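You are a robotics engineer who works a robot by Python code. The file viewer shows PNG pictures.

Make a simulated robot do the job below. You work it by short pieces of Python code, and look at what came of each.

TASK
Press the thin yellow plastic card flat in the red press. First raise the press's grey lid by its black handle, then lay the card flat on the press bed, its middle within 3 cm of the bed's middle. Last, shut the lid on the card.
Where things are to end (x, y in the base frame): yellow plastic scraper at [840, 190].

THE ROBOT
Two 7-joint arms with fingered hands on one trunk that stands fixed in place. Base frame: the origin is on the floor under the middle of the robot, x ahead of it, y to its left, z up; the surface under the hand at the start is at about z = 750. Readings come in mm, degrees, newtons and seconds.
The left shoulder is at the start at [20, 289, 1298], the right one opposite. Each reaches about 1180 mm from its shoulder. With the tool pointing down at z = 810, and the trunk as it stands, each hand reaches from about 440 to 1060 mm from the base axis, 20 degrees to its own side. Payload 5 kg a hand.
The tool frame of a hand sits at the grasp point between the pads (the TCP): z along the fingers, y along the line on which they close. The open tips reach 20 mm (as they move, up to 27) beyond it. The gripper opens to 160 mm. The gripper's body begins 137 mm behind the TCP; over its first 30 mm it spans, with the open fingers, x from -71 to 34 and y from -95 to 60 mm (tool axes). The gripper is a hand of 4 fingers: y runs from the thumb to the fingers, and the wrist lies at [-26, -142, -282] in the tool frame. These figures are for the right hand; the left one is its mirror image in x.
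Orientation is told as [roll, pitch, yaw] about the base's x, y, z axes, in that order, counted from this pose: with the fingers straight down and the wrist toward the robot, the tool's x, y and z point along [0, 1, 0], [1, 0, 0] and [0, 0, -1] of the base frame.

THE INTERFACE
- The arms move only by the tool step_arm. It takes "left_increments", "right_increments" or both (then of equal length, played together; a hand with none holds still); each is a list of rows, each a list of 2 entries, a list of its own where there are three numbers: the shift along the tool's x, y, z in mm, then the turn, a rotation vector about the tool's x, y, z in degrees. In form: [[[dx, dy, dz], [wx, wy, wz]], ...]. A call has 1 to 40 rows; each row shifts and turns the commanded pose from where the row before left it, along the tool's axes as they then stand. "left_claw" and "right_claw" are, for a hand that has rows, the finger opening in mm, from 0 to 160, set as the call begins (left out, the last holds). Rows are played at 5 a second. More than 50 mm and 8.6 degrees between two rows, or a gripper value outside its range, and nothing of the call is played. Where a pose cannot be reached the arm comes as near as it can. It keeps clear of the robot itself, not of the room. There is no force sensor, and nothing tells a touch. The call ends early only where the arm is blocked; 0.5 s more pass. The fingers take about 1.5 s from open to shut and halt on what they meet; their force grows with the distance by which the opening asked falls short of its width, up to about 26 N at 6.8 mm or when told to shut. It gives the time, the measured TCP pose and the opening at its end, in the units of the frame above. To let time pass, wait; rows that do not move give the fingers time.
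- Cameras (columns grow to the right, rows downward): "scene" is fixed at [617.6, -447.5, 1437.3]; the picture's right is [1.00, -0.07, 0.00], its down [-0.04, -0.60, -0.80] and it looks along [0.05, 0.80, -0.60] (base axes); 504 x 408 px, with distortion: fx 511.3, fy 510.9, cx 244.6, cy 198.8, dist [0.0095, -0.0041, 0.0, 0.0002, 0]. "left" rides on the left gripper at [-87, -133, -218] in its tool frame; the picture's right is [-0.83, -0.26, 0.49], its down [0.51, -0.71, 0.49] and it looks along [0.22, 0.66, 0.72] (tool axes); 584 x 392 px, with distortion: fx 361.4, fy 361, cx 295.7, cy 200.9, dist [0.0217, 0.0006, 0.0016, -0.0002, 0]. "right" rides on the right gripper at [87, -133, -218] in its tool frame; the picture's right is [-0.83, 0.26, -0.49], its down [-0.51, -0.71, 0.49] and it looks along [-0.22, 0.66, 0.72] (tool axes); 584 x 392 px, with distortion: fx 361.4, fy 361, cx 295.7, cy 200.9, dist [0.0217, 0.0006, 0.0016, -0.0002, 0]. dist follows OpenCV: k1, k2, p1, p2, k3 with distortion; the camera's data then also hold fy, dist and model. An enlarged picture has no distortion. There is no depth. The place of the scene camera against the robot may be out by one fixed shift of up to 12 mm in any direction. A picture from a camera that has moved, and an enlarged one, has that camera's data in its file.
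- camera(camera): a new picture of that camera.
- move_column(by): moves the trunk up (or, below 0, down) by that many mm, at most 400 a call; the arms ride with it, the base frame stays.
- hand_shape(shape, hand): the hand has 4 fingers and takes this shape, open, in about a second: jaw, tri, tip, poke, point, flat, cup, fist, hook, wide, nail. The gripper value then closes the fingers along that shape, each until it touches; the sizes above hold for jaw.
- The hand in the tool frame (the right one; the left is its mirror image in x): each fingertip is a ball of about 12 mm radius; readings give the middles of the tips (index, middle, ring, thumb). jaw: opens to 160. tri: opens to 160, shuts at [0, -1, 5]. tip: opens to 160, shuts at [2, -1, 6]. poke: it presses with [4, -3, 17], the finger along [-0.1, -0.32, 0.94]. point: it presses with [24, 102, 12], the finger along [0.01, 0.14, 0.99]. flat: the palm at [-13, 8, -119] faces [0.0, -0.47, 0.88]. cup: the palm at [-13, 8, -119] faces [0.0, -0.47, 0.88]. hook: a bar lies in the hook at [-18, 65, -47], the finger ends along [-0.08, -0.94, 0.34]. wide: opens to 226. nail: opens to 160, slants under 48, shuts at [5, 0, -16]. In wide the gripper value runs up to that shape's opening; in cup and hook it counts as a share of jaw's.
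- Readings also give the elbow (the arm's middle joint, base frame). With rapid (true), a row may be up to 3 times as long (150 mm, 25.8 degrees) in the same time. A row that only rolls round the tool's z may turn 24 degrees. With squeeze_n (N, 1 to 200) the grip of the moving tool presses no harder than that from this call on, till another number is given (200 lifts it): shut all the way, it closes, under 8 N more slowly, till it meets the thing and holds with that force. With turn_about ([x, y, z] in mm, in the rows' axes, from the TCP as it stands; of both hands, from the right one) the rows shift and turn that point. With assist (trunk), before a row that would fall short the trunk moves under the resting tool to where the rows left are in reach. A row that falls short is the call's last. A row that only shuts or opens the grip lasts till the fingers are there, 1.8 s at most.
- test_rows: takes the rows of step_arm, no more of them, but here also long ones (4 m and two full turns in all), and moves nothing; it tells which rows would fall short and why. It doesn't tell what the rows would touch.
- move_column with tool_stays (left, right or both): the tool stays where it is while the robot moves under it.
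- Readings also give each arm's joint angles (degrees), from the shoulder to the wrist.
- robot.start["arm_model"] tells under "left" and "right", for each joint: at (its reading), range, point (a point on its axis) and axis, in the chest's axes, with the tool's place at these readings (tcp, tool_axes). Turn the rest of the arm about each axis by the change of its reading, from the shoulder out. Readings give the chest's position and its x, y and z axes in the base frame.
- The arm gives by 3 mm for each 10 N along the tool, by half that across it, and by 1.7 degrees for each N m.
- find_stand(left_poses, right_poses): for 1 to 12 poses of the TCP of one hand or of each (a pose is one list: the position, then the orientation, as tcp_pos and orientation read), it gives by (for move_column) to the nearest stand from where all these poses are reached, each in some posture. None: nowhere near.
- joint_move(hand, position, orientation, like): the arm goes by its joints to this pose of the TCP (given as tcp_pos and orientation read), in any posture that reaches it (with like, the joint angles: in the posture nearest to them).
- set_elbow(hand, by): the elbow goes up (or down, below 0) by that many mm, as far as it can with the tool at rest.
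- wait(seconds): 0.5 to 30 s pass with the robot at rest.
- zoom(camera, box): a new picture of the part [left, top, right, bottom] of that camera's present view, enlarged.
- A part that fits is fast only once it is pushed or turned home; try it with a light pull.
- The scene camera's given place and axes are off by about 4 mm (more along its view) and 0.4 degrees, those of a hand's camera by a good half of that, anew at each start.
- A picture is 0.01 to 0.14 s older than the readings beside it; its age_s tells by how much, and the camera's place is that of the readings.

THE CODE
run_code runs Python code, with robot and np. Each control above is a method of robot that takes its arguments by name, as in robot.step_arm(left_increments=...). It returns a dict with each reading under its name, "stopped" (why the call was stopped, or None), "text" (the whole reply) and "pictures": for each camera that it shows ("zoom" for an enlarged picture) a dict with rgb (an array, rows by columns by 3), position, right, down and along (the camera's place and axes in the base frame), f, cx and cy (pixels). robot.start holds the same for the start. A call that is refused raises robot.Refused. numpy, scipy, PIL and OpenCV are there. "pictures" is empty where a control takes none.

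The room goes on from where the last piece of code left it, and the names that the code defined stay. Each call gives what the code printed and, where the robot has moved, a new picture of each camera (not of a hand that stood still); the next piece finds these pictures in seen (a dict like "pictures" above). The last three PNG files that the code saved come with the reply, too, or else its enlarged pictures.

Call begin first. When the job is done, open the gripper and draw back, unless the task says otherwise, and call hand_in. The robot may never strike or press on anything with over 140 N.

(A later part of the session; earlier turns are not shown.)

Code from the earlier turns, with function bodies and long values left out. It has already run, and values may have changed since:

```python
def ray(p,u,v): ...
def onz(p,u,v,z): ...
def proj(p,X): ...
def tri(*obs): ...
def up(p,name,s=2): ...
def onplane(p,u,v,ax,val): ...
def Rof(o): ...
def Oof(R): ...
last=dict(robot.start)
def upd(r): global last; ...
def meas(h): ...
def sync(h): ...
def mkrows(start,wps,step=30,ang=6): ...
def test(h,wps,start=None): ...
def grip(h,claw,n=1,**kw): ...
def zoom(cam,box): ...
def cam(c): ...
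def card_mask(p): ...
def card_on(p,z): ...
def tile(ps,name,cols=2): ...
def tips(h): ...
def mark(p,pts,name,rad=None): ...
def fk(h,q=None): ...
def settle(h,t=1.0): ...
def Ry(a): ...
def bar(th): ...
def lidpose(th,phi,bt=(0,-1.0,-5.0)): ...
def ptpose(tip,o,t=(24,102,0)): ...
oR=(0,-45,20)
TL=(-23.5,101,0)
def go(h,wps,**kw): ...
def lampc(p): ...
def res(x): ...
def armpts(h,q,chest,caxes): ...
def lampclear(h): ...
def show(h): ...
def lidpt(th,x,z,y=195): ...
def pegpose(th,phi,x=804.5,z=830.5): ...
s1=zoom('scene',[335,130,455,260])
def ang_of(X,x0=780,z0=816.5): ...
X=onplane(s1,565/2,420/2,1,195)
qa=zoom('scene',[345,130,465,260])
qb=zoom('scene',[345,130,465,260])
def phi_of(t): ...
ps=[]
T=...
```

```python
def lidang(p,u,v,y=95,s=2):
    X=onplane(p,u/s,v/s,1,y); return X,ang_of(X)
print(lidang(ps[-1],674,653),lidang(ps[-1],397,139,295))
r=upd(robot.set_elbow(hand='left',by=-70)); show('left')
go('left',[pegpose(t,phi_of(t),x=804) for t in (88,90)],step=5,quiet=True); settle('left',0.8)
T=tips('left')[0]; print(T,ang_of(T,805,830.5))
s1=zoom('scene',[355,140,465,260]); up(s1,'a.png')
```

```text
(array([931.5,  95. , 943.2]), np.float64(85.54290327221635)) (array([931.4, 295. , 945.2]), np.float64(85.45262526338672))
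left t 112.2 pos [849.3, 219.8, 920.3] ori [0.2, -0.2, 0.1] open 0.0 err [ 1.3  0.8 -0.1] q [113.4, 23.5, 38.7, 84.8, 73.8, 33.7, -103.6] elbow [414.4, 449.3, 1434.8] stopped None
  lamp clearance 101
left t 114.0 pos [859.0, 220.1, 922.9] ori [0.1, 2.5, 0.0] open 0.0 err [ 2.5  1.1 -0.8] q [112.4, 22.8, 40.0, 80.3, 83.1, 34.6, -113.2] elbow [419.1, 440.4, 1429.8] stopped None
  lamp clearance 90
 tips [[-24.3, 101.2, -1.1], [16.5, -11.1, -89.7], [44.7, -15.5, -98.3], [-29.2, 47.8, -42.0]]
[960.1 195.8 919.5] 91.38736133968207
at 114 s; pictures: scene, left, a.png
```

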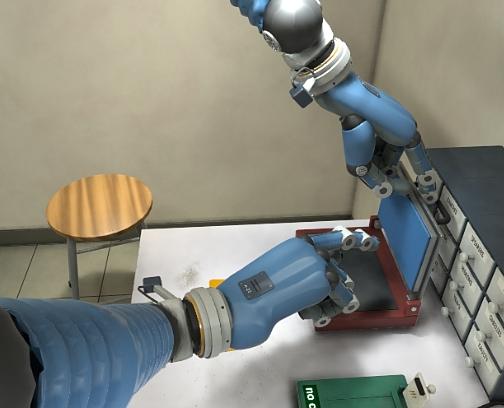

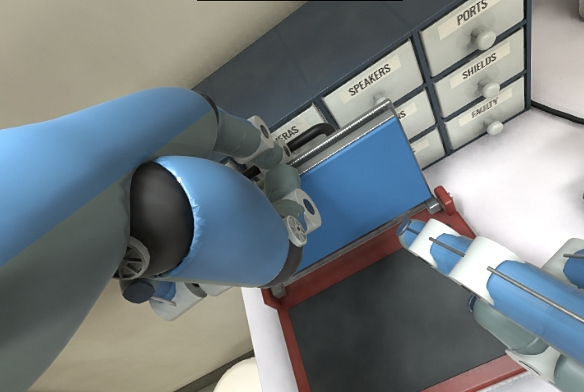

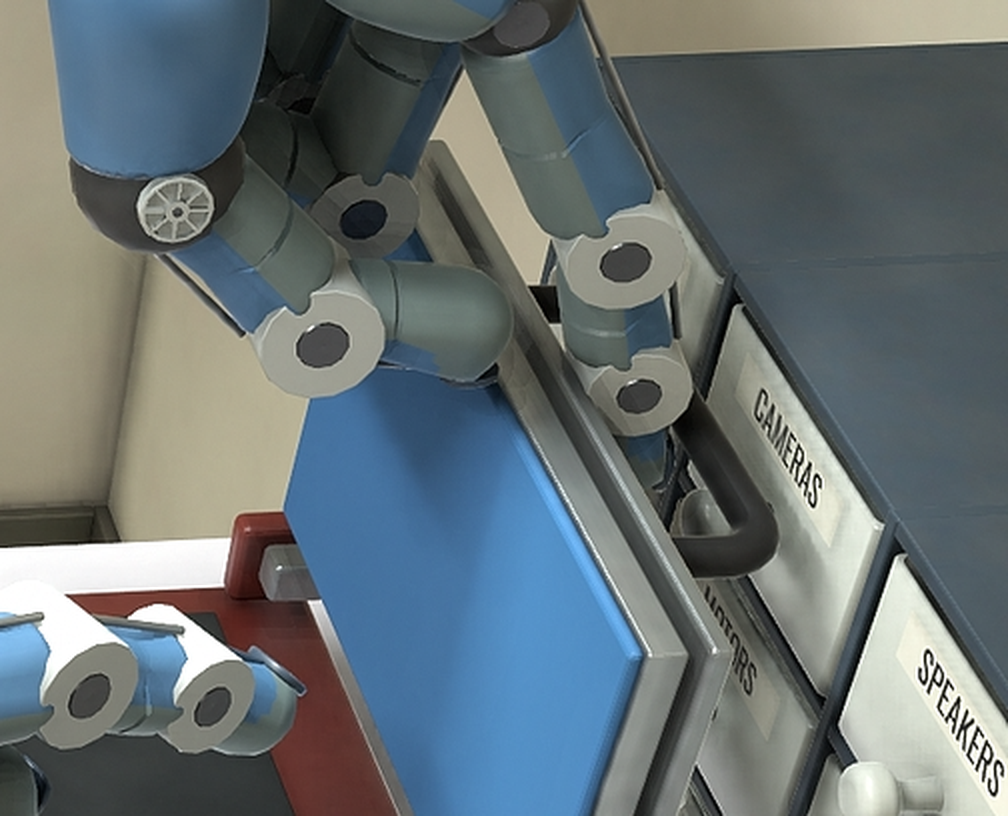

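```python
print(lidang(s1,727,652),lidang(s1,442,141,295))
def pegpose(th,phi,x=804.5,z=830.5,y=195): return ptpose(lidpt(th,x,z,y),(0,-phi,0),(-24,100.5,-1))
ps=[]
for t,y in ((92,202),(94,208)):
    go('left',[pegpose(t,phi_of(t),x=802,y=y)],step=3,quiet=True); settle('left',0.8)
    T=tips('left')[0]; print(T,ang_of(T,805,830.5))
    ps.append(zoom('scene',[385,160,465,250]))
up(ps[0],'a.png');up(ps[1],'b.png')
```

```text
(array([943.3,  95. , 942.8]), np.float64(90.18725122187153)) (array([943.5, 295. , 944. ]), np.float64(90.2256422835653))
left t 116.2 pos [862.2, 225.6, 925.9] ori [0.0, 3.5, -0.1] open 0.0 err [ 1.3 -0.4 -0.7] q [111.8, 23.2, 41.0, 78.5, 86.7, 35.4, -117.9] elbow [417.7, 445.2, 1422.9] stopped None
  lamp clearance 88
 tips [[-22.9, 99.8, 0.1], [16.5, -11.1, -89.7], [44.7, -15.5, -98.3], [-29.2, 47.8, -42.0]]
[961.8 202.5 919.7] 92.07344734147375
left t 118.2 pos [866.5, 230.4, 926.2] ori [0.1, 4.7, -0.3] open 153.5 err [ 1.2 -1.6 -1.2] q [110.8, 23.4, 42.3, 76.1, 90.2, 36.5, -122.7] elbow [422.0, 444.2, 1418.9] stopped None
  lamp clearance 86
 tips [[-24.0, 100.5, -0.1], [16.5, -11.1, -89.7], [44.7, -15.5, -98.3], [-29.2, 47.8, -42.0]]
[966.5 205.9 918. ] 94.37455537634693
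at 118 s; pictures: scene, left, a.png, b.png
```

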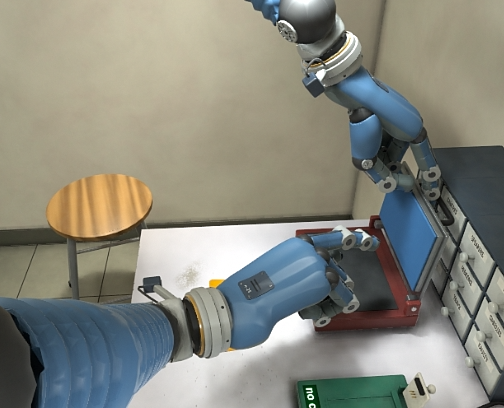

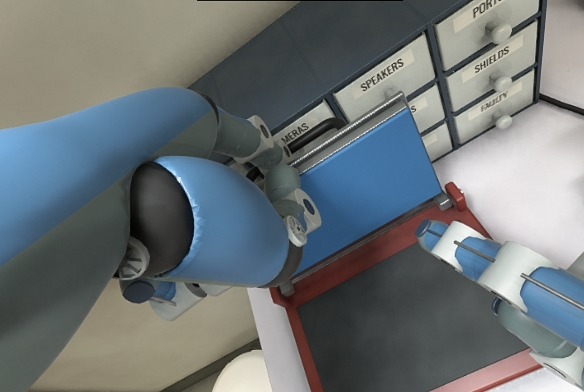

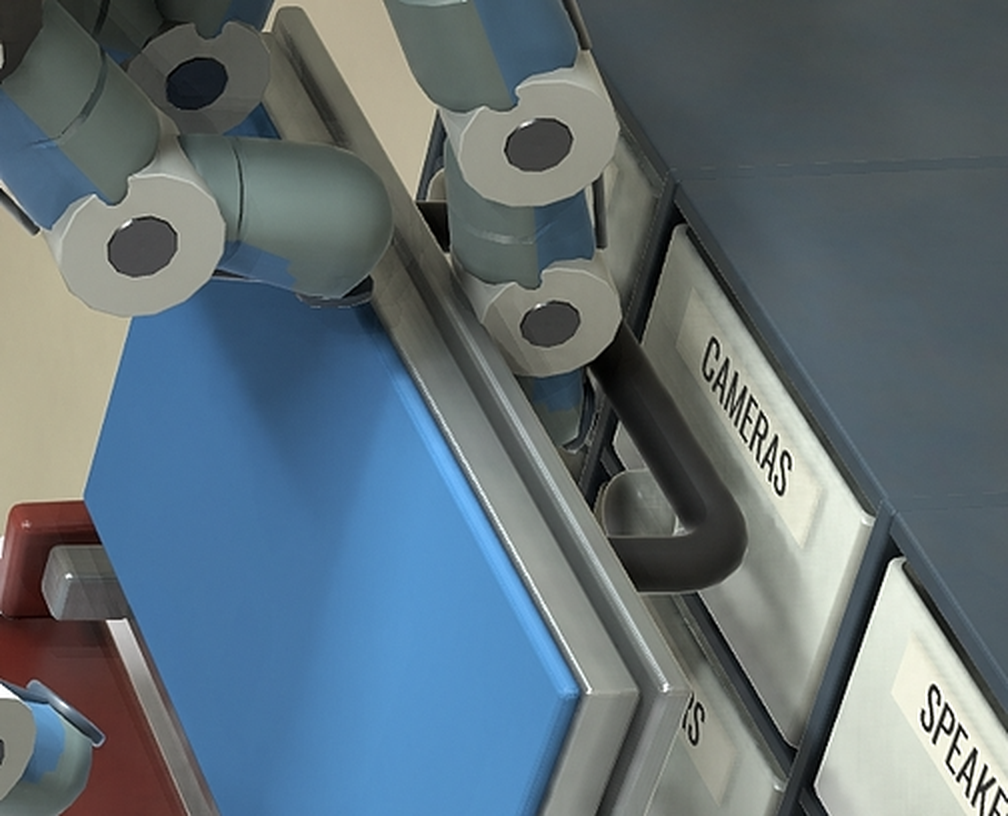

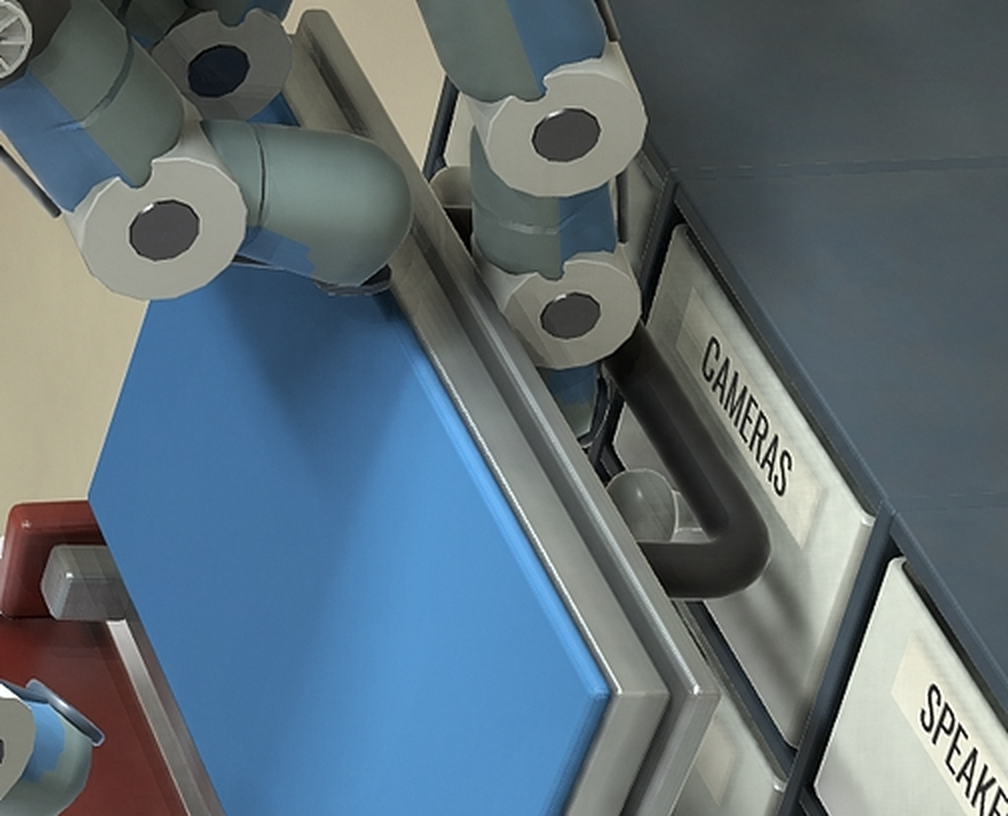

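```python
print(lidang(ps[0],689,691),lidang(ps[1],717,693))
ps=[]
for t,y in ((95.5,210),(97,212)):
    go('left',[pegpose(t,phi_of(t),x=800,y=y)],step=3,quiet=True); settle('left',0.8)
    T=tips('left')[0]; print(T,ang_of(T,805,830.5))
    ps.append(zoom('scene',[385,160,465,250]))
up(ps[0],'a.png');up(ps[1],'b.png')
```

```text
(array([947.3,  95. , 942. ]), np.float64(91.82086503959684)) (array([952.1,  95. , 941.3]), np.float64(93.73924480994134))
left t 119.8 pos [869.6, 234.1, 929.7] ori [0.0, 5.8, 0.0] open 0.0 err [ 0.8  0.1 -0.2] q [110.2, 23.4, 43.3, 74.2, 92.8, 37.9, -125.7] elbow [421.1, 444.6, 1416.1] stopped None
  lamp clearance 83
 tips [[-23.8, 100.3, 0.1], [16.5, -11.1, -89.7], [44.7, -15.5, -98.3], [-29.2, 47.8, -42.0]]
[969.4 210.3 919.5] 95.36307802452791
left t 121.6 pos [874.5, 234.1, 929.3] ori [-0.2, 6.5, -0.3] open 0.0 err [ 2.4 -1.9 -1. ] q [109.3, 23.3, 44.4, 72.3, 94.9, 38.9, -128.9] elbow [428.2, 443.3, 1407.6] stopped None
  lamp clearance 83
 tips [[-23.6, 100.1, -0.1], [16.5, -11.1, -89.7], [44.7, -15.5, -98.3], [-29.2, 47.8, -42.0]]
[973.9 210.  918.1] 97.43797387155406
at 122 s; pictures: scene, left, a.png, b.png
```

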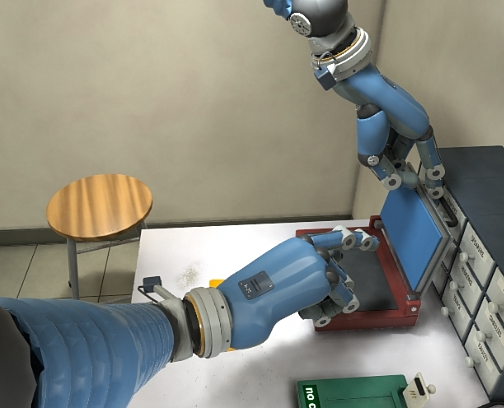

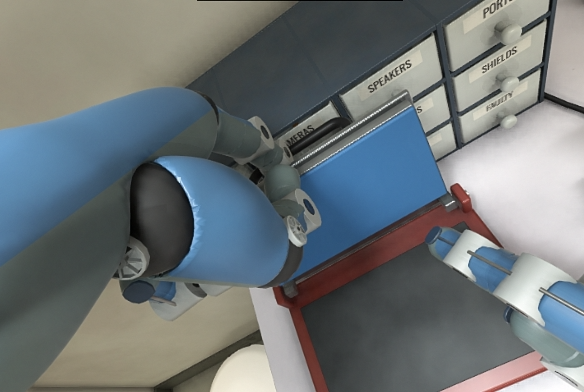

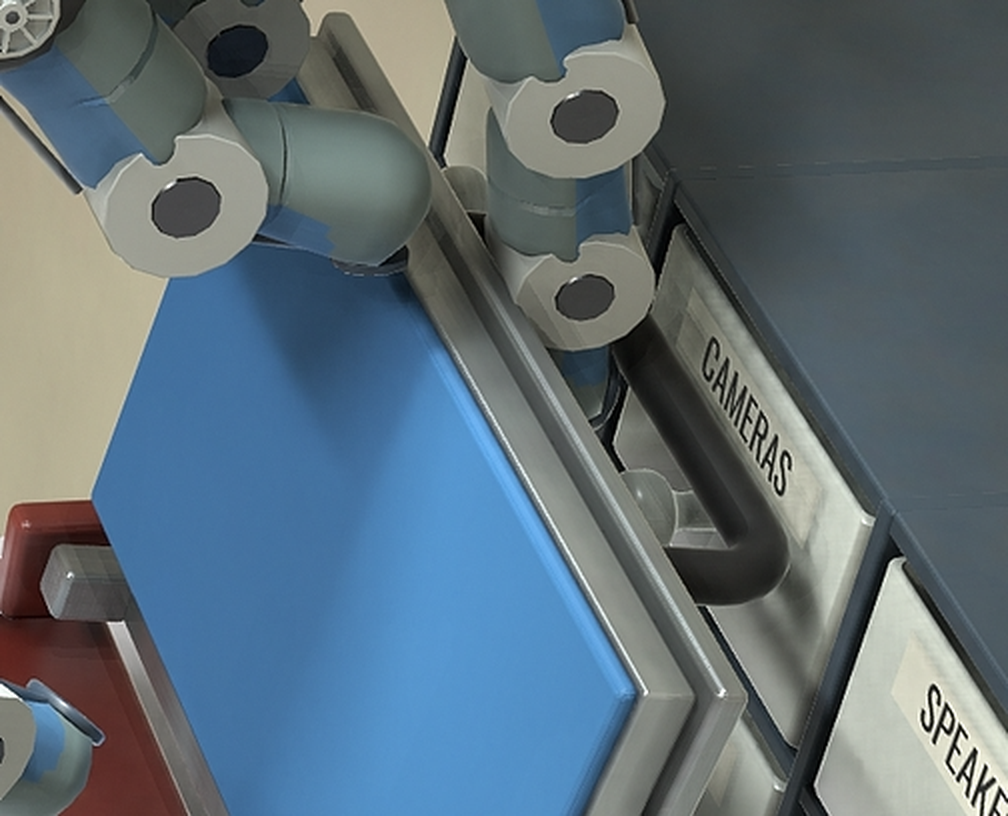

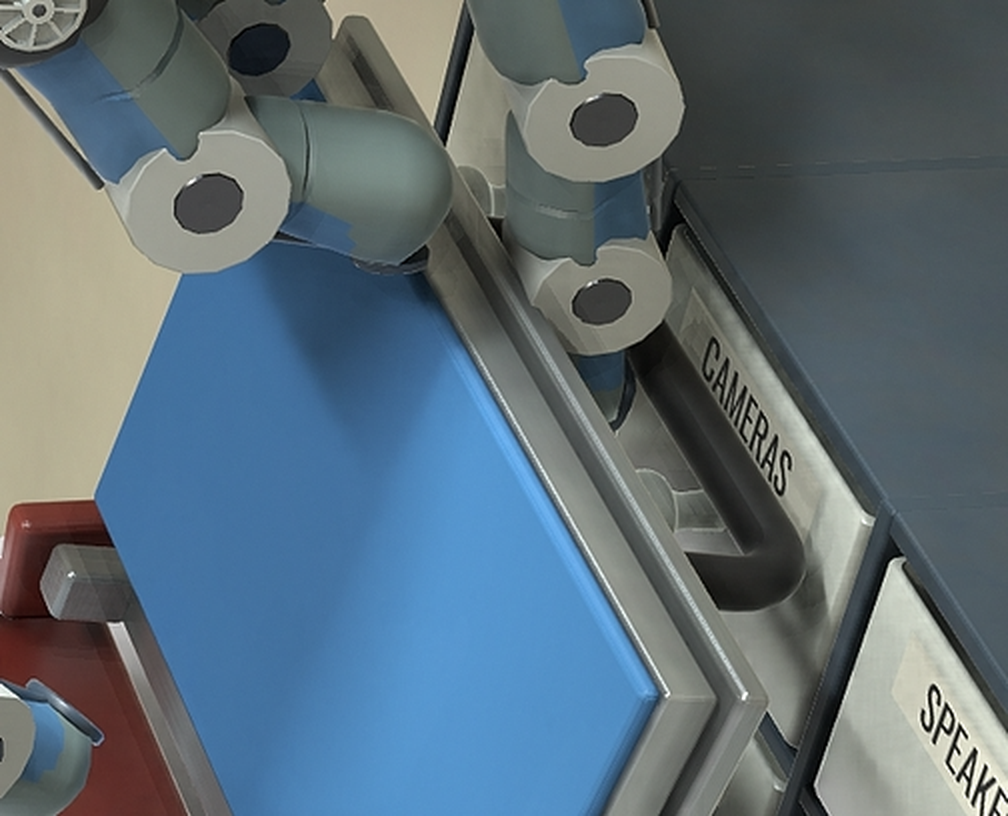

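```python
print(lidang(ps[0],743,696),lidang(ps[1],765,700))
ps=[]
for t,y in ((98,212),(99,212)):
    go('left',[pegpose(t,phi_of(t),x=799,y=y)],step=3,quiet=True); settle('left',0.8)
    T=tips('left')[0]; print(T,ang_of(T,805,830.5))
    ps.append(zoom('scene',[385,160,465,250]))
up(ps[0],'a.png');up(ps[1],'b.png')
```

```text
(array([956.6,  95. , 940.4]), np.float64(95.56451022967906)) (array([960.6,  95. , 939.3]), np.float64(97.17189026834698))
left t 123.3 pos [875.3, 236.2, 932.2] ori [0.1, 6.9, 0.0] open 0.0 err [0.8 0.2 0.7] q [109.1, 23.0, 44.8, 71.2, 95.9, 39.9, -130.1] elbow [428.3, 442.9, 1407.7] stopped None
  lamp clearance 80
 tips [[-23.7, 100.2, 0.3], [16.5, -11.1, -89.7], [44.7, -15.5, -98.3], [-29.2, 47.8, -42.0]]
[974.7 212.5 919.8] 97.52007278817973
left t 124.7 pos [878.1, 235.4, 931.5] ori [0.1, 7.2, 0.2] open 0.0 err [ 1.4 -0.6 -0.2] q [108.6, 22.8, 45.4, 70.0, 96.9, 40.5, -131.4] elbow [426.5, 438.2, 1404.3] stopped None
  lamp clearance 79
 tips [[-24.4, 100.3, -0.1], [16.5, -11.1, -89.7], [44.7, -15.5, -98.3], [-29.2, 47.8, -42.0]]
[977.7 211.3 919. ] 98.86192276285925
at 125 s; pictures: scene, left, a.png, b.png
```

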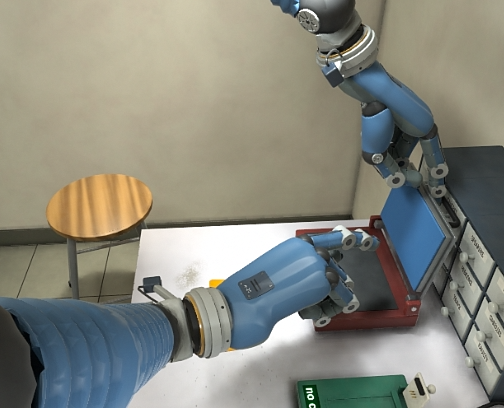

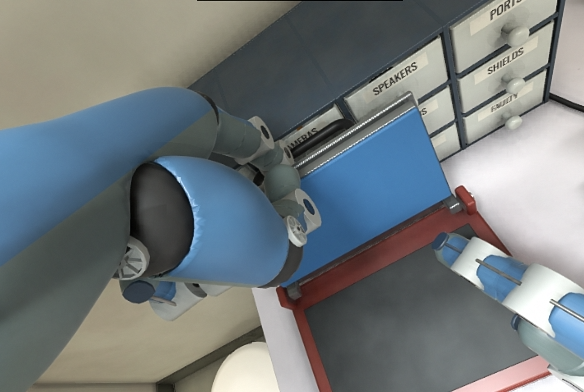

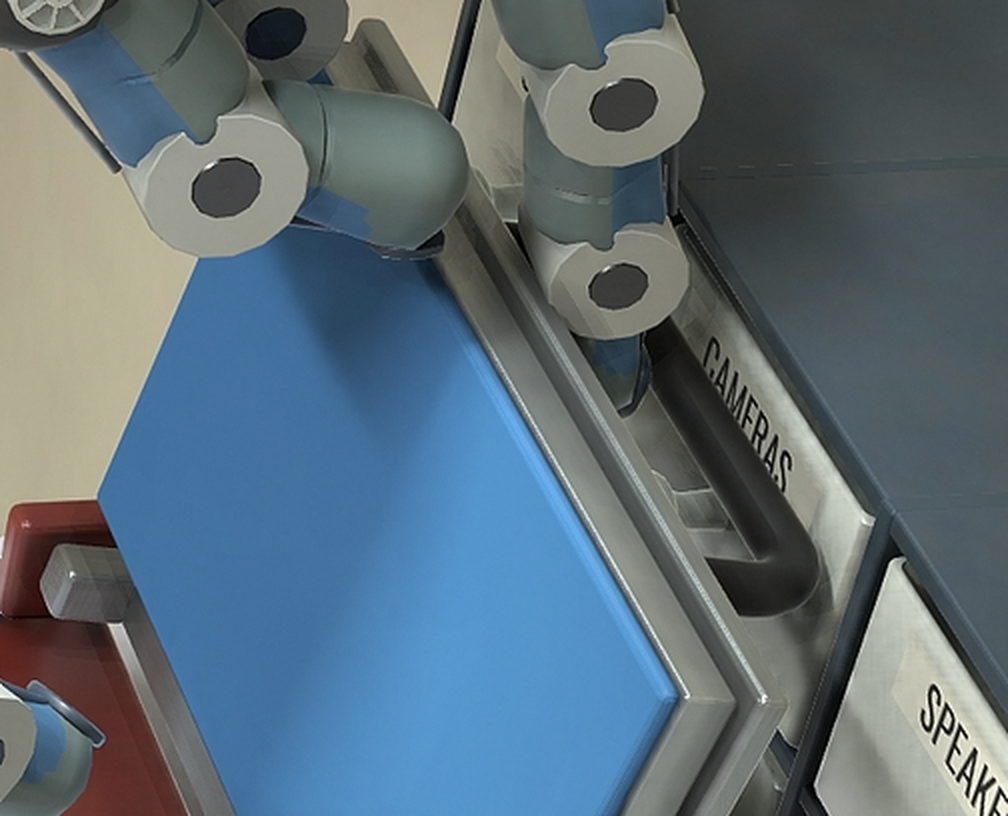

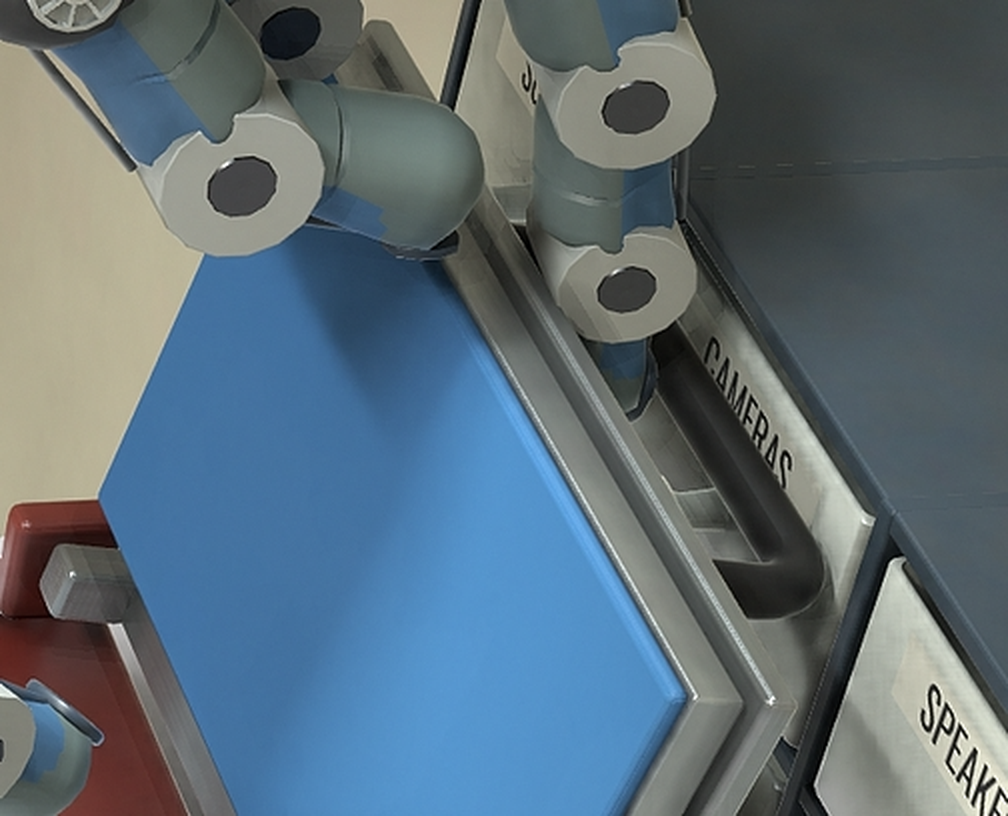

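```python
print(lidang(ps[0],785,703),lidang(ps[1],793,704))
go('left',[pegpose(99,-6,x=782,y=212)],step=4)
go('left',[pegpose(99,2,x=752,y=212)],step=8)
settle('left',1.0)
s1=zoom('scene',[385,160,465,250]); up(s1,'a.png'); print(tips('left'))
```

```text
(array([964.1,  95. , 938.4]), np.float64(98.61015837815987)) (array([965.5,  95. , 938.1]), np.float64(99.17658061638932))
left t 126.0 pos [880.1, 236.8, 944.6] ori [-0.2, 6.1, 0.2] open 153.8 err [ 1.1  0.8 -0.7] q [109.9, 23.3, 45.1, 71.4, 95.8, 40.0, -130.0] elbow [422.7, 445.6, 1414.7] stopped None
  lamp clearance 72
left t 127.5 pos [885.1, 238.0, 960.6] ori [-0.2, -2.0, 0.2] open 0.0 err [ 1.8  2.  -0.3] q [114.6, 24.2, 39.6, 80.2, 80.1, 33.0, -111.7] elbow [410.7, 450.4, 1441.9] stopped None
  lamp clearance 77
left t 128.5 pos [885.1, 238.1, 960.8] ori [-0.2, -2.0, 0.2] open 0.0 err [ 1.8  2.1 -0.1] q [114.6, 24.2, 39.6, 80.2, 80.1, 33.0, -111.8] elbow [410.7, 450.4, 1441.9] stopped None
  lamp clearance 77
 tips [[-23.7, 99.7, 0.0], [16.5, -11.1, -89.7], [44.7, -15.5, -98.3], [-29.2, 47.8, -42.0]]
[[ 984.8  214.7  964.4]
 [ 870.8  254.9 1050. ]
 [ 866.   283.1 1058.3]
 [ 931.5  209.2 1004.5]]
at 129 s; pictures: scene, left, a.png
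```

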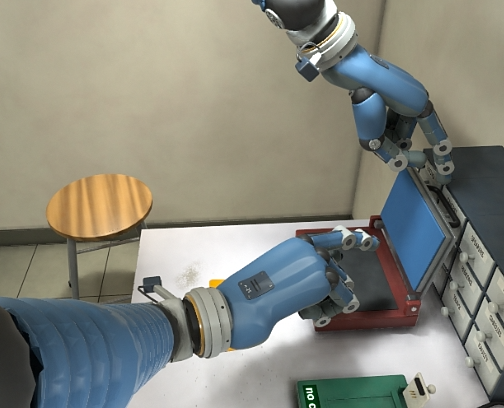

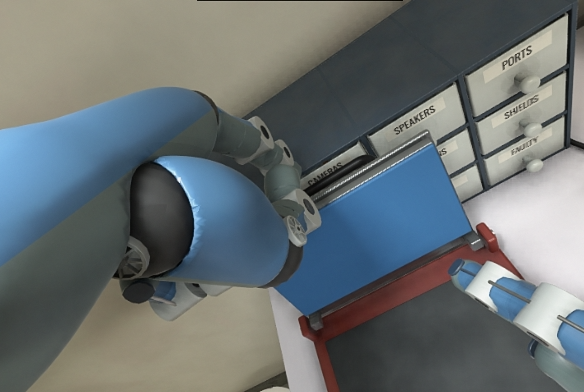

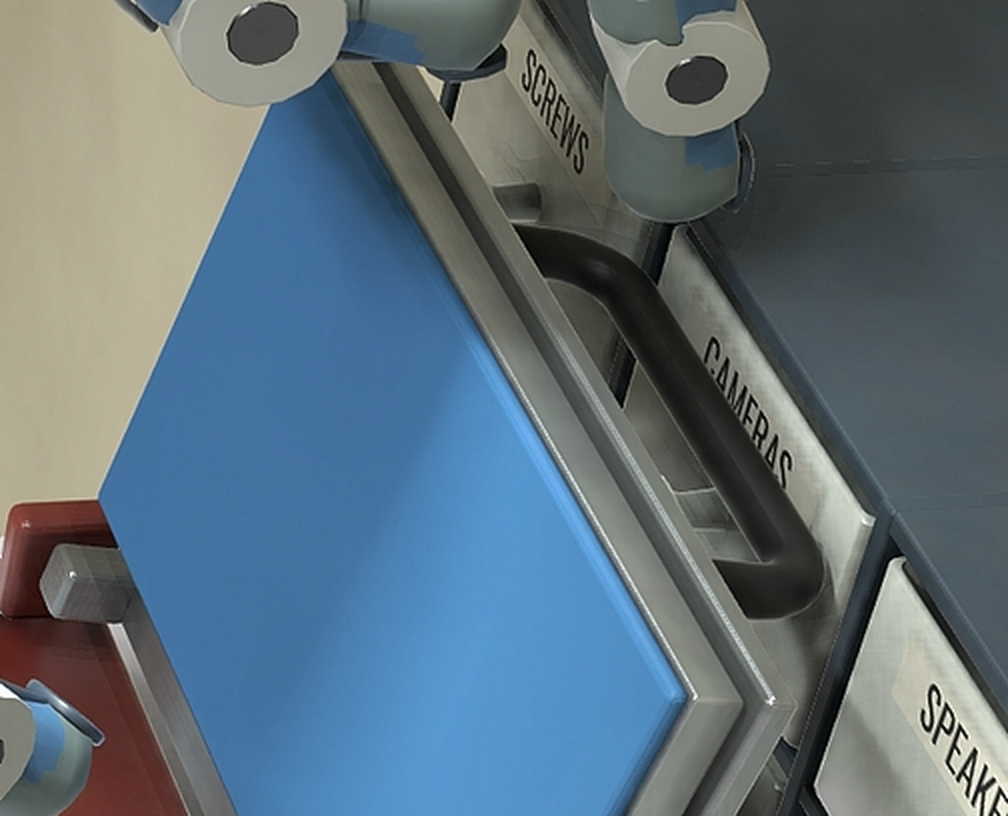

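```python
go('left',[ptpose((965,215,985),(0,-14,0),TL),ptpose((850,240,990),(0,-20,0),TL)],step=20)
go('right',[ptpose((790,115,915),oR),ptpose((700,-40,1000),oR),((500,-270,970),(0,-5,38))],step=30)
go('left',[((630,135,900),(0,0,0))],step=25)
upd(robot.hand_shape(shape='nail',hand='left'))
ps=[]
for w_ in (70,64,58,54,50,46):
    grip('left',w_,n=2); upd(robot.wait(seconds=0.5)); print(w_,last['left_opening'],last['left_fingertips'][0],last['left_fingertips'][3]); ps.append(zoom('scene',[185,190,275,270]))
tile(ps,'t.png',3)
```

```text
left t 131.3 pos [754.3, 262.5, 955.7] ori [-0.1, -20.1, 0.2] open 0.0 err [-0.8 -1.   0.2] q [117.5, 41.0, 37.5, 117.2, 19.8, 52.1, -64.0] elbow [346.8, 564.9, 1431.3] stopped None
  lamp clearance 229
right t 135.6 pos [496.3, -274.3, 968.8] ori [0.1, -5.6, 38.2] open 153.7 err [-3.7 -4.3 -1.2] q [151.7, 39.4, -1.7, 138.3, -23.4, 14.5, -43.4] elbow [214.9, -575.3, 1583.1] stopped None
  lamp clearance 621
left t 137.9 pos [629.9, 132.4, 899.8] ori [0.0, -0.1, 0.0] open 0.0 err [-0.1 -2.6 -0.2] q [116.9, 25.6, 41.7, 120.4, 47.6, 53.6, -66.2] elbow [400.7, 461.9, 1457.9] stopped None
  lamp clearance 193
left t 141.4 pos [629.2, 134.0, 900.8] ori [0.2, -0.2, 0.0] open 70.6 err [-0.8 -1.   0.8] q [117.0, 25.6, 41.7, 120.4, 47.8, 53.6, -66.4] elbow [401.1, 461.9, 1456.5] stopped None
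  lamp clearance 193
 tips [[-0.2, 46.7, 5.0], [16.3, -5.6, -74.3], [45.5, -11.3, -86.6], [0.4, -49.5, 4.3]]
70 70.6 [-0.2, 46.7, 5.0] [0.4, -49.5, 4.3]
left t 143.2 pos [631.2, 135.0, 899.8] ori [0.2, -0.2, 0.0] open 64.2 err [ 1.2  0.  -0.2] q [117.0, 25.7, 41.6, 120.4, 47.7, 53.5, -66.4] elbow [399.9, 461.7, 1459.3] stopped None
  lamp clearance 193
 tips [[-0.6, 43.9, -1.2], [15.7, -6.0, -73.3], [45.5, -11.3, -86.6], [0.8, -45.7, -2.1]]
64 63.8 [-0.6, 43.9, -1.2] [-0.3, -46.8, -2.3]
left t 145.0 pos [631.3, 135.0, 899.8] ori [0.2, -0.2, 0.1] open 57.8 err [ 1.3  0.  -0.2] q [117.0, 25.6, 41.6, 120.4, 47.7, 53.5, -66.4] elbow [400.6, 463.8, 1462.0] stopped None
  lamp clearance 193
 tips [[-3.9, 37.9, -5.9], [15.0, -6.3, -76.2], [44.6, -10.9, -88.5], [-2.0, -39.0, -7.8]]
58 57.4 [-2.0, 40.4, -6.8] [-2.6, -42.6, -7.7]
left t 146.3 pos [631.3, 135.0, 899.8] ori [0.2, -0.2, 0.1] open 54.8 err [ 1.3  0.  -0.2] q [117.0, 25.7, 41.6, 120.4, 47.7, 53.5, -66.4] elbow [400.6, 463.8, 1462.0] stopped None
  lamp clearance 193
 tips [[-2.8, 39.2, -9.7], [15.2, -5.7, -75.3], [45.4, -10.9, -88.0], [-2.3, -39.2, -11.4]]
54 54.6 [-2.7, 39.9, -9.1] [-2.2, -40.0, -11.3]
left t 147.9 pos [631.3, 135.0, 899.8] ori [0.2, -0.2, 0.0] open 49.5 err [ 1.3  0.  -0.2] q [117.0, 25.6, 41.6, 120.4, 47.7, 53.5, -66.4] elbow [400.6, 463.8, 1462.0] stopped None
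  lamp clearance 193
 tips [[-4.0, 36.7, -12.6], [16.6, -6.0, -74.0], [44.7, -10.5, -87.3], [-3.0, -38.7, -16.8]]
50 49.5 [-4.0, 36.7, -12.6] [-2.9, -38.3, -16.4]
left t 149.5 pos [631.3, 135.0, 899.8] ori [0.2, -0.2, 0.0] open 47.9 err [ 1.3  0.  -0.2] q [117.0, 25.7, 41.6, 120.4, 47.7, 53.5, -66.4] elbow [400.6, 463.8, 1462.0] stopped None
  lamp clearance 193
 tips [[-3.7, 35.1, -16.6], [15.5, -4.9, -73.4], [44.7, -10.5, -87.3], [-3.3, -36.2, -17.1]]
46 47.9 [-3.7, 35.1, -16.6] [-3.3, -36.2, -17.1]
at 150 s; pictures: scene, right, left, t.png
```

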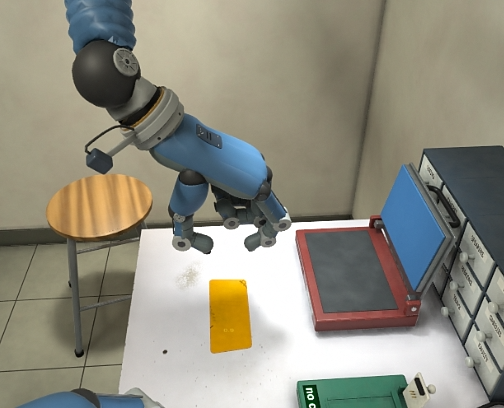

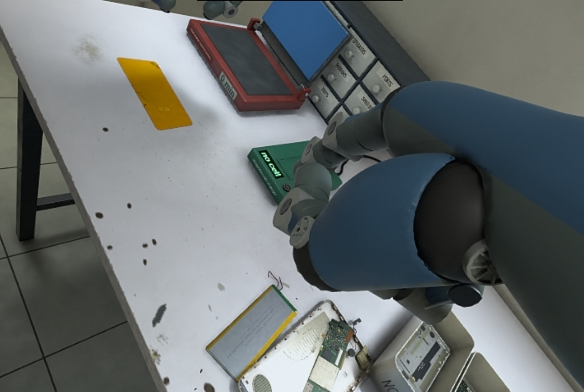

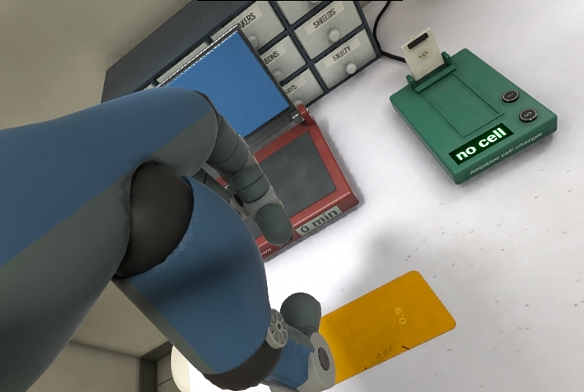

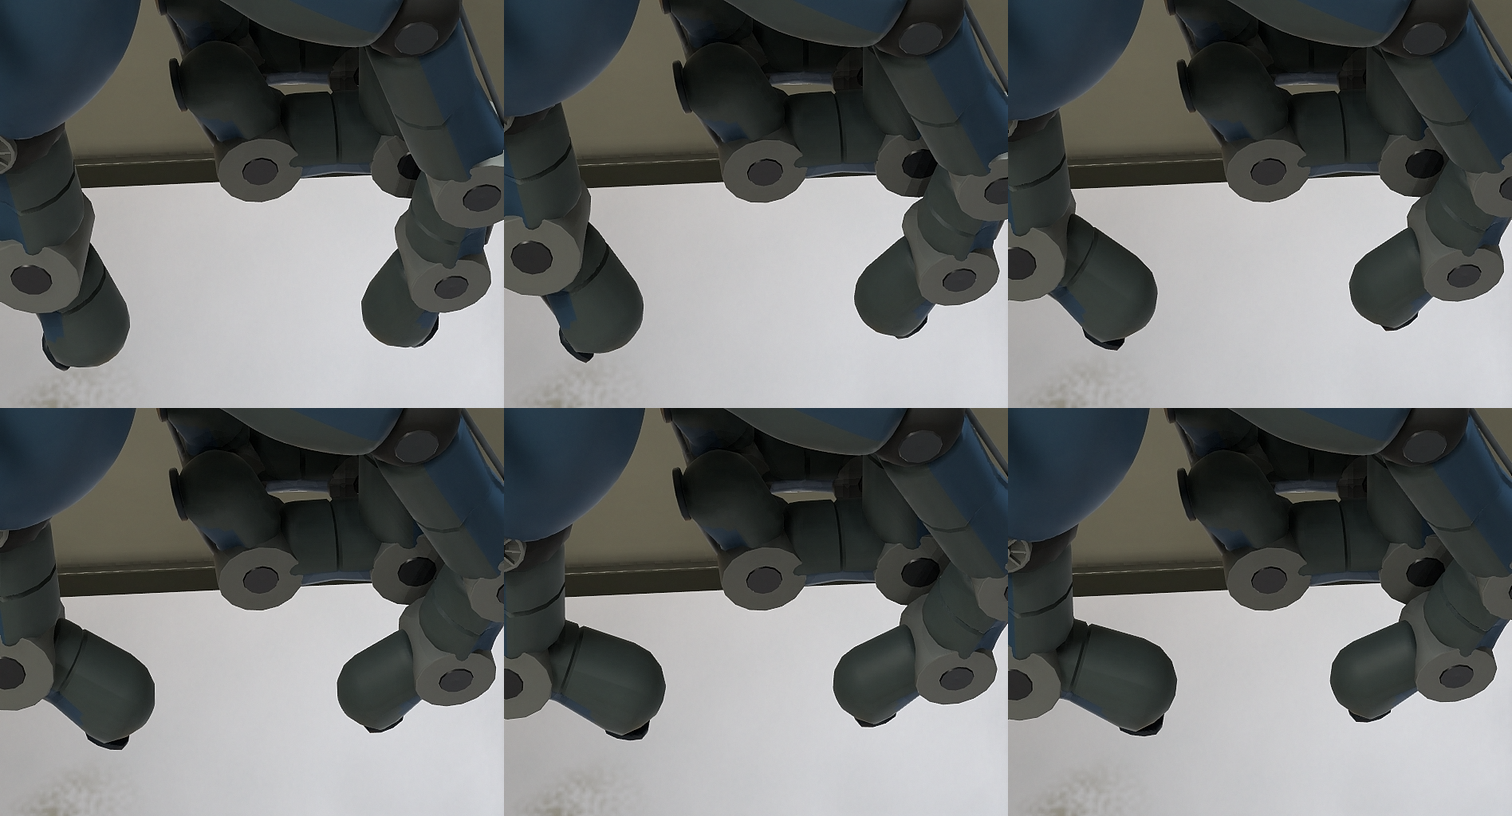

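```python
grip('left',54.5,n=2)
go('left',[((630,139.5,790),(0,0,0))],step=25)
go('left',[((630,139.5,765),(0,0,0))],step=6); settle('left',0.8); print(tips('left'))
def views():
    a=zoom('scene',[180,275,280,355]); b=zoom('left',[220,170,400,370]); c=zoom('right',[110,55,200,125]); return a,b,c
va=views(); up(va[0],'a.png'); up(va[1],'b.png'); up(va[2],'c.png')
```

```text
left t 151.0 pos [631.2, 135.0, 899.8] ori [0.2, -0.2, 0.0] open 54.0 err [ 1.2  0.  -0.2] q [117.0, 25.7, 41.6, 120.4, 47.7, 53.5, -66.4] elbow [400.6, 463.8, 1462.0] stopped None
  lamp clearance 193
 tips [[-3.5, 39.0, -8.2], [16.1, -5.8, -72.8], [44.7, -10.5, -87.3], [-2.3, -41.0, -11.8]]
left t 152.6 pos [630.7, 138.5, 788.5] ori [0.3, -0.2, 0.0] open 54.2 err [ 0.7 -1.  -1.5] q [104.6, 23.8, 39.7, 114.6, 35.4, 54.2, -59.9] elbow [430.2, 448.9, 1370.9] stopped None
  lamp clearance 217
left t 154.3 pos [631.1, 139.1, 764.0] ori [0.2, -0.2, 0.1] open 54.2 err [ 1.1 -0.4 -1. ] q [101.5, 23.5, 39.8, 112.6, 33.0, 54.3, -59.1] elbow [435.7, 447.7, 1348.9] stopped None
  lamp clearance 227
left t 155.1 pos [631.0, 139.0, 764.0] ori [0.2, -0.2, 0.0] open 54.2 err [ 1.  -0.5 -1. ] q [101.5, 23.5, 39.8, 112.6, 33.0, 54.3, -59.1] elbow [433.3, 448.6, 1350.5] stopped None
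  lamp clearance 227
 tips [[-3.5, 39.0, -8.2], [16.1, -5.8, -72.8], [44.7, -10.5, -87.3], [-1.6, -40.6, -11.1]]
[[670.  135.5 772.3]
 [624.9 154.8 836.8]
 [620.2 183.4 851.4]
 [590.4 137.4 775. ]]
at 155 s; pictures: scene, left, a.png, b.png, c.png
```

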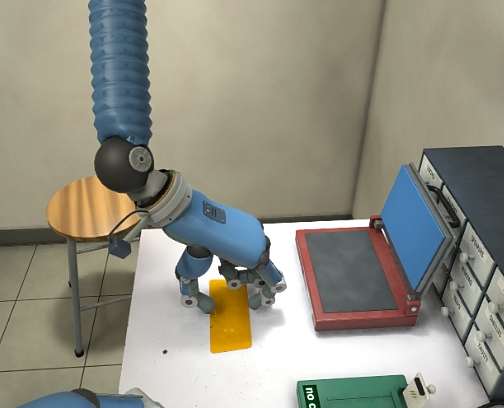

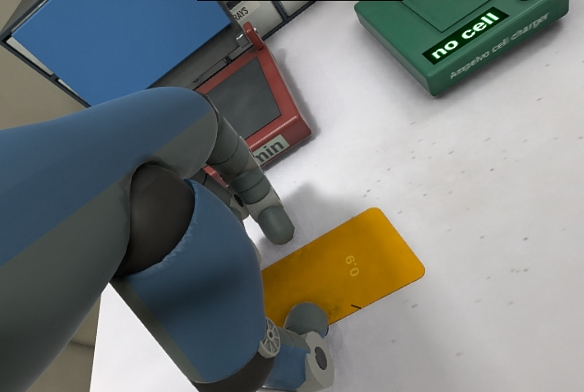

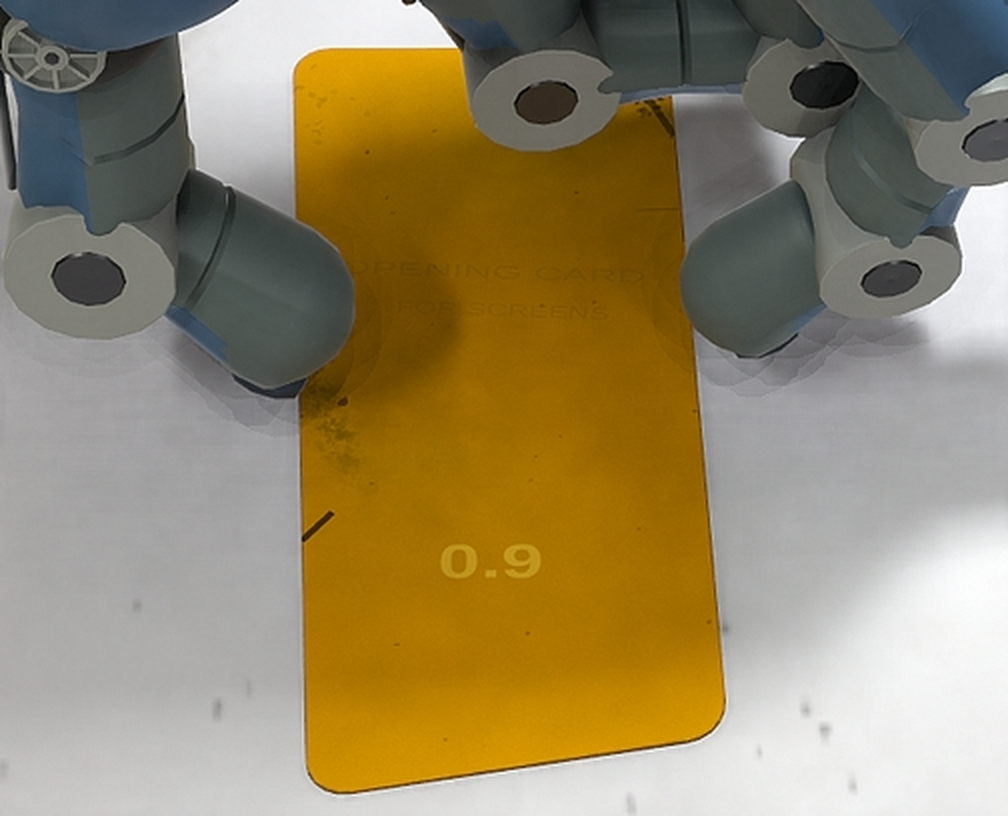

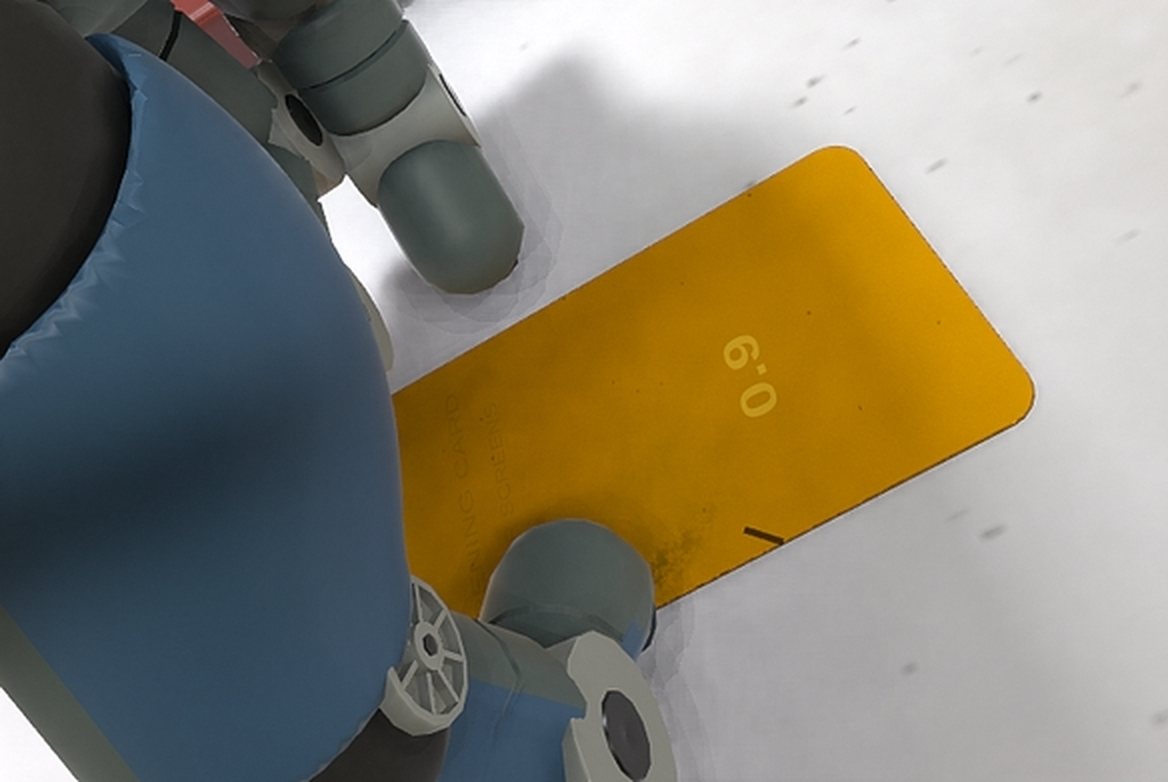

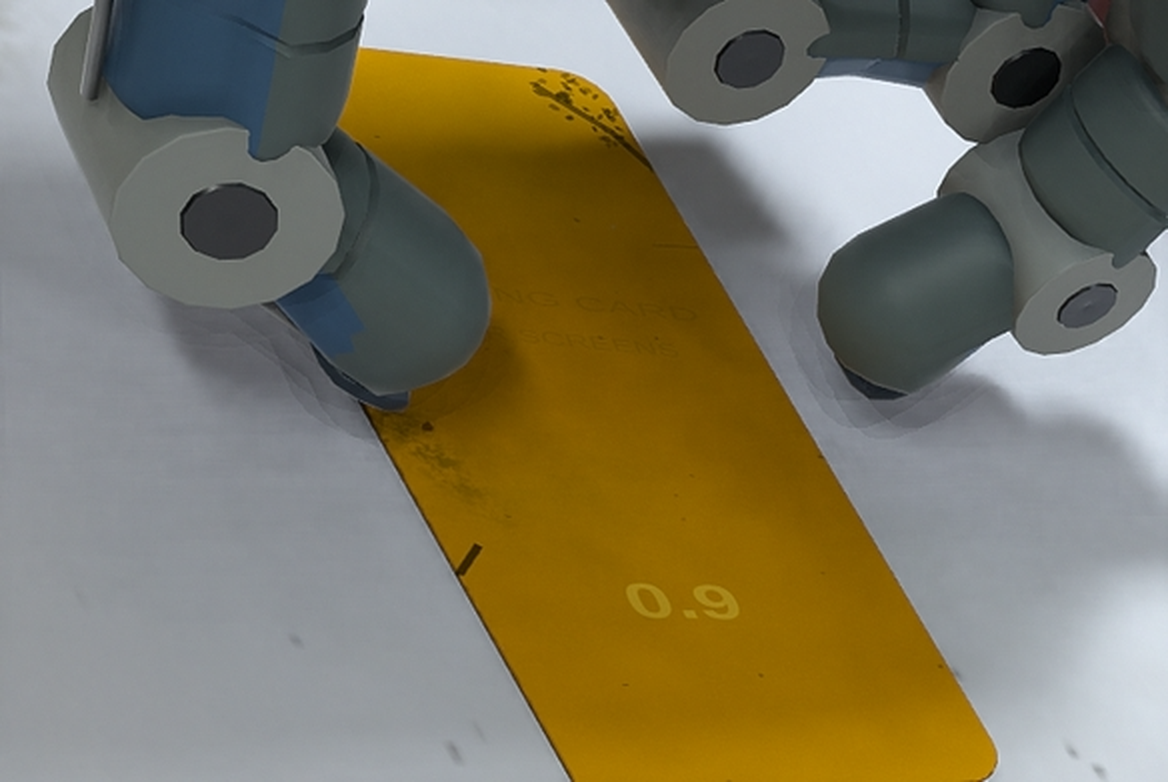

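```python
a_,b_,c_=va
print('dot',tri((a_,342/2,402/2),(c_,427/2,426/2)),'dot2',tri((a_,695/2,411/2),(c_,820/2,456/2)))
print('thumb nail',tri((a_,293/2,397/2),(c_,403/2,409/2)),'index nail',tri((a_,750/2,357/2),(c_,880/2,399/2)))
ps=[]
for zz in (759,756,754):
    go('left',[((626,139.5,zz),(0,0,0))],step=3,quiet=True); settle('left',0.7)
    ps.append(zoom('scene',[185,290,275,335])); ps.append(zoom('right',[120,70,195,105]))
tile(ps,'t.png',2)
```

```text
dot (array([602.9, 134.7, 751. ]), array([1.7, 1.7])) dot2 (array([662.6, 128.2, 751.5]), array([1.5, 1.5]))
thumb nail (array([594.9, 128.9, 759.9]), array([1.7, 1.7])) index nail (array([672.2, 132.2, 759.7]), array([1.4, 1.4]))
left t 156.7 pos [627.5, 139.1, 758.2] ori [0.2, -0.2, 0.1] open 54.2 err [ 1.5 -0.4 -0.8] q [100.9, 23.5, 39.6, 112.8, 32.1, 54.7, -58.5] elbow [436.3, 447.8, 1343.3] stopped None
  lamp clearance 231
 tips [[-3.5, 39.0, -8.2], [16.1, -5.8, -72.8], [44.7, -10.5, -87.3], [-1.6, -40.6, -11.1]]
left t 158.0 pos [626.2, 138.8, 755.3] ori [0.2, -0.3, 0.1] open 54.7 err [ 0.2 -0.7 -0.7] q [100.5, 23.3, 39.6, 112.6, 31.8, 54.8, -58.2] elbow [437.0, 447.4, 1341.6] stopped None
  lamp clearance 232
 tips [[-3.5, 39.0, -8.2], [16.1, -5.8, -72.8], [44.7, -10.5, -87.3], [-2.7, -41.2, -12.1]]
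left t 159.0 pos [626.0, 138.7, 755.2] ori [0.2, -0.2, 0.1] open 54.1 err [ 0.  -0.8  1.2] q [100.6, 23.3, 39.6, 112.5, 31.9, 54.6, -58.3] elbow [439.4, 447.5, 1344.2] stopped None
  lamp clearance 231
 tips [[-3.7, 39.3, -8.4], [16.1, -5.8, -72.8], [44.7, -10.5, -87.3], [-1.7, -41.4, -10.4]]
at 159 s; pictures: scene, left, t.png
```

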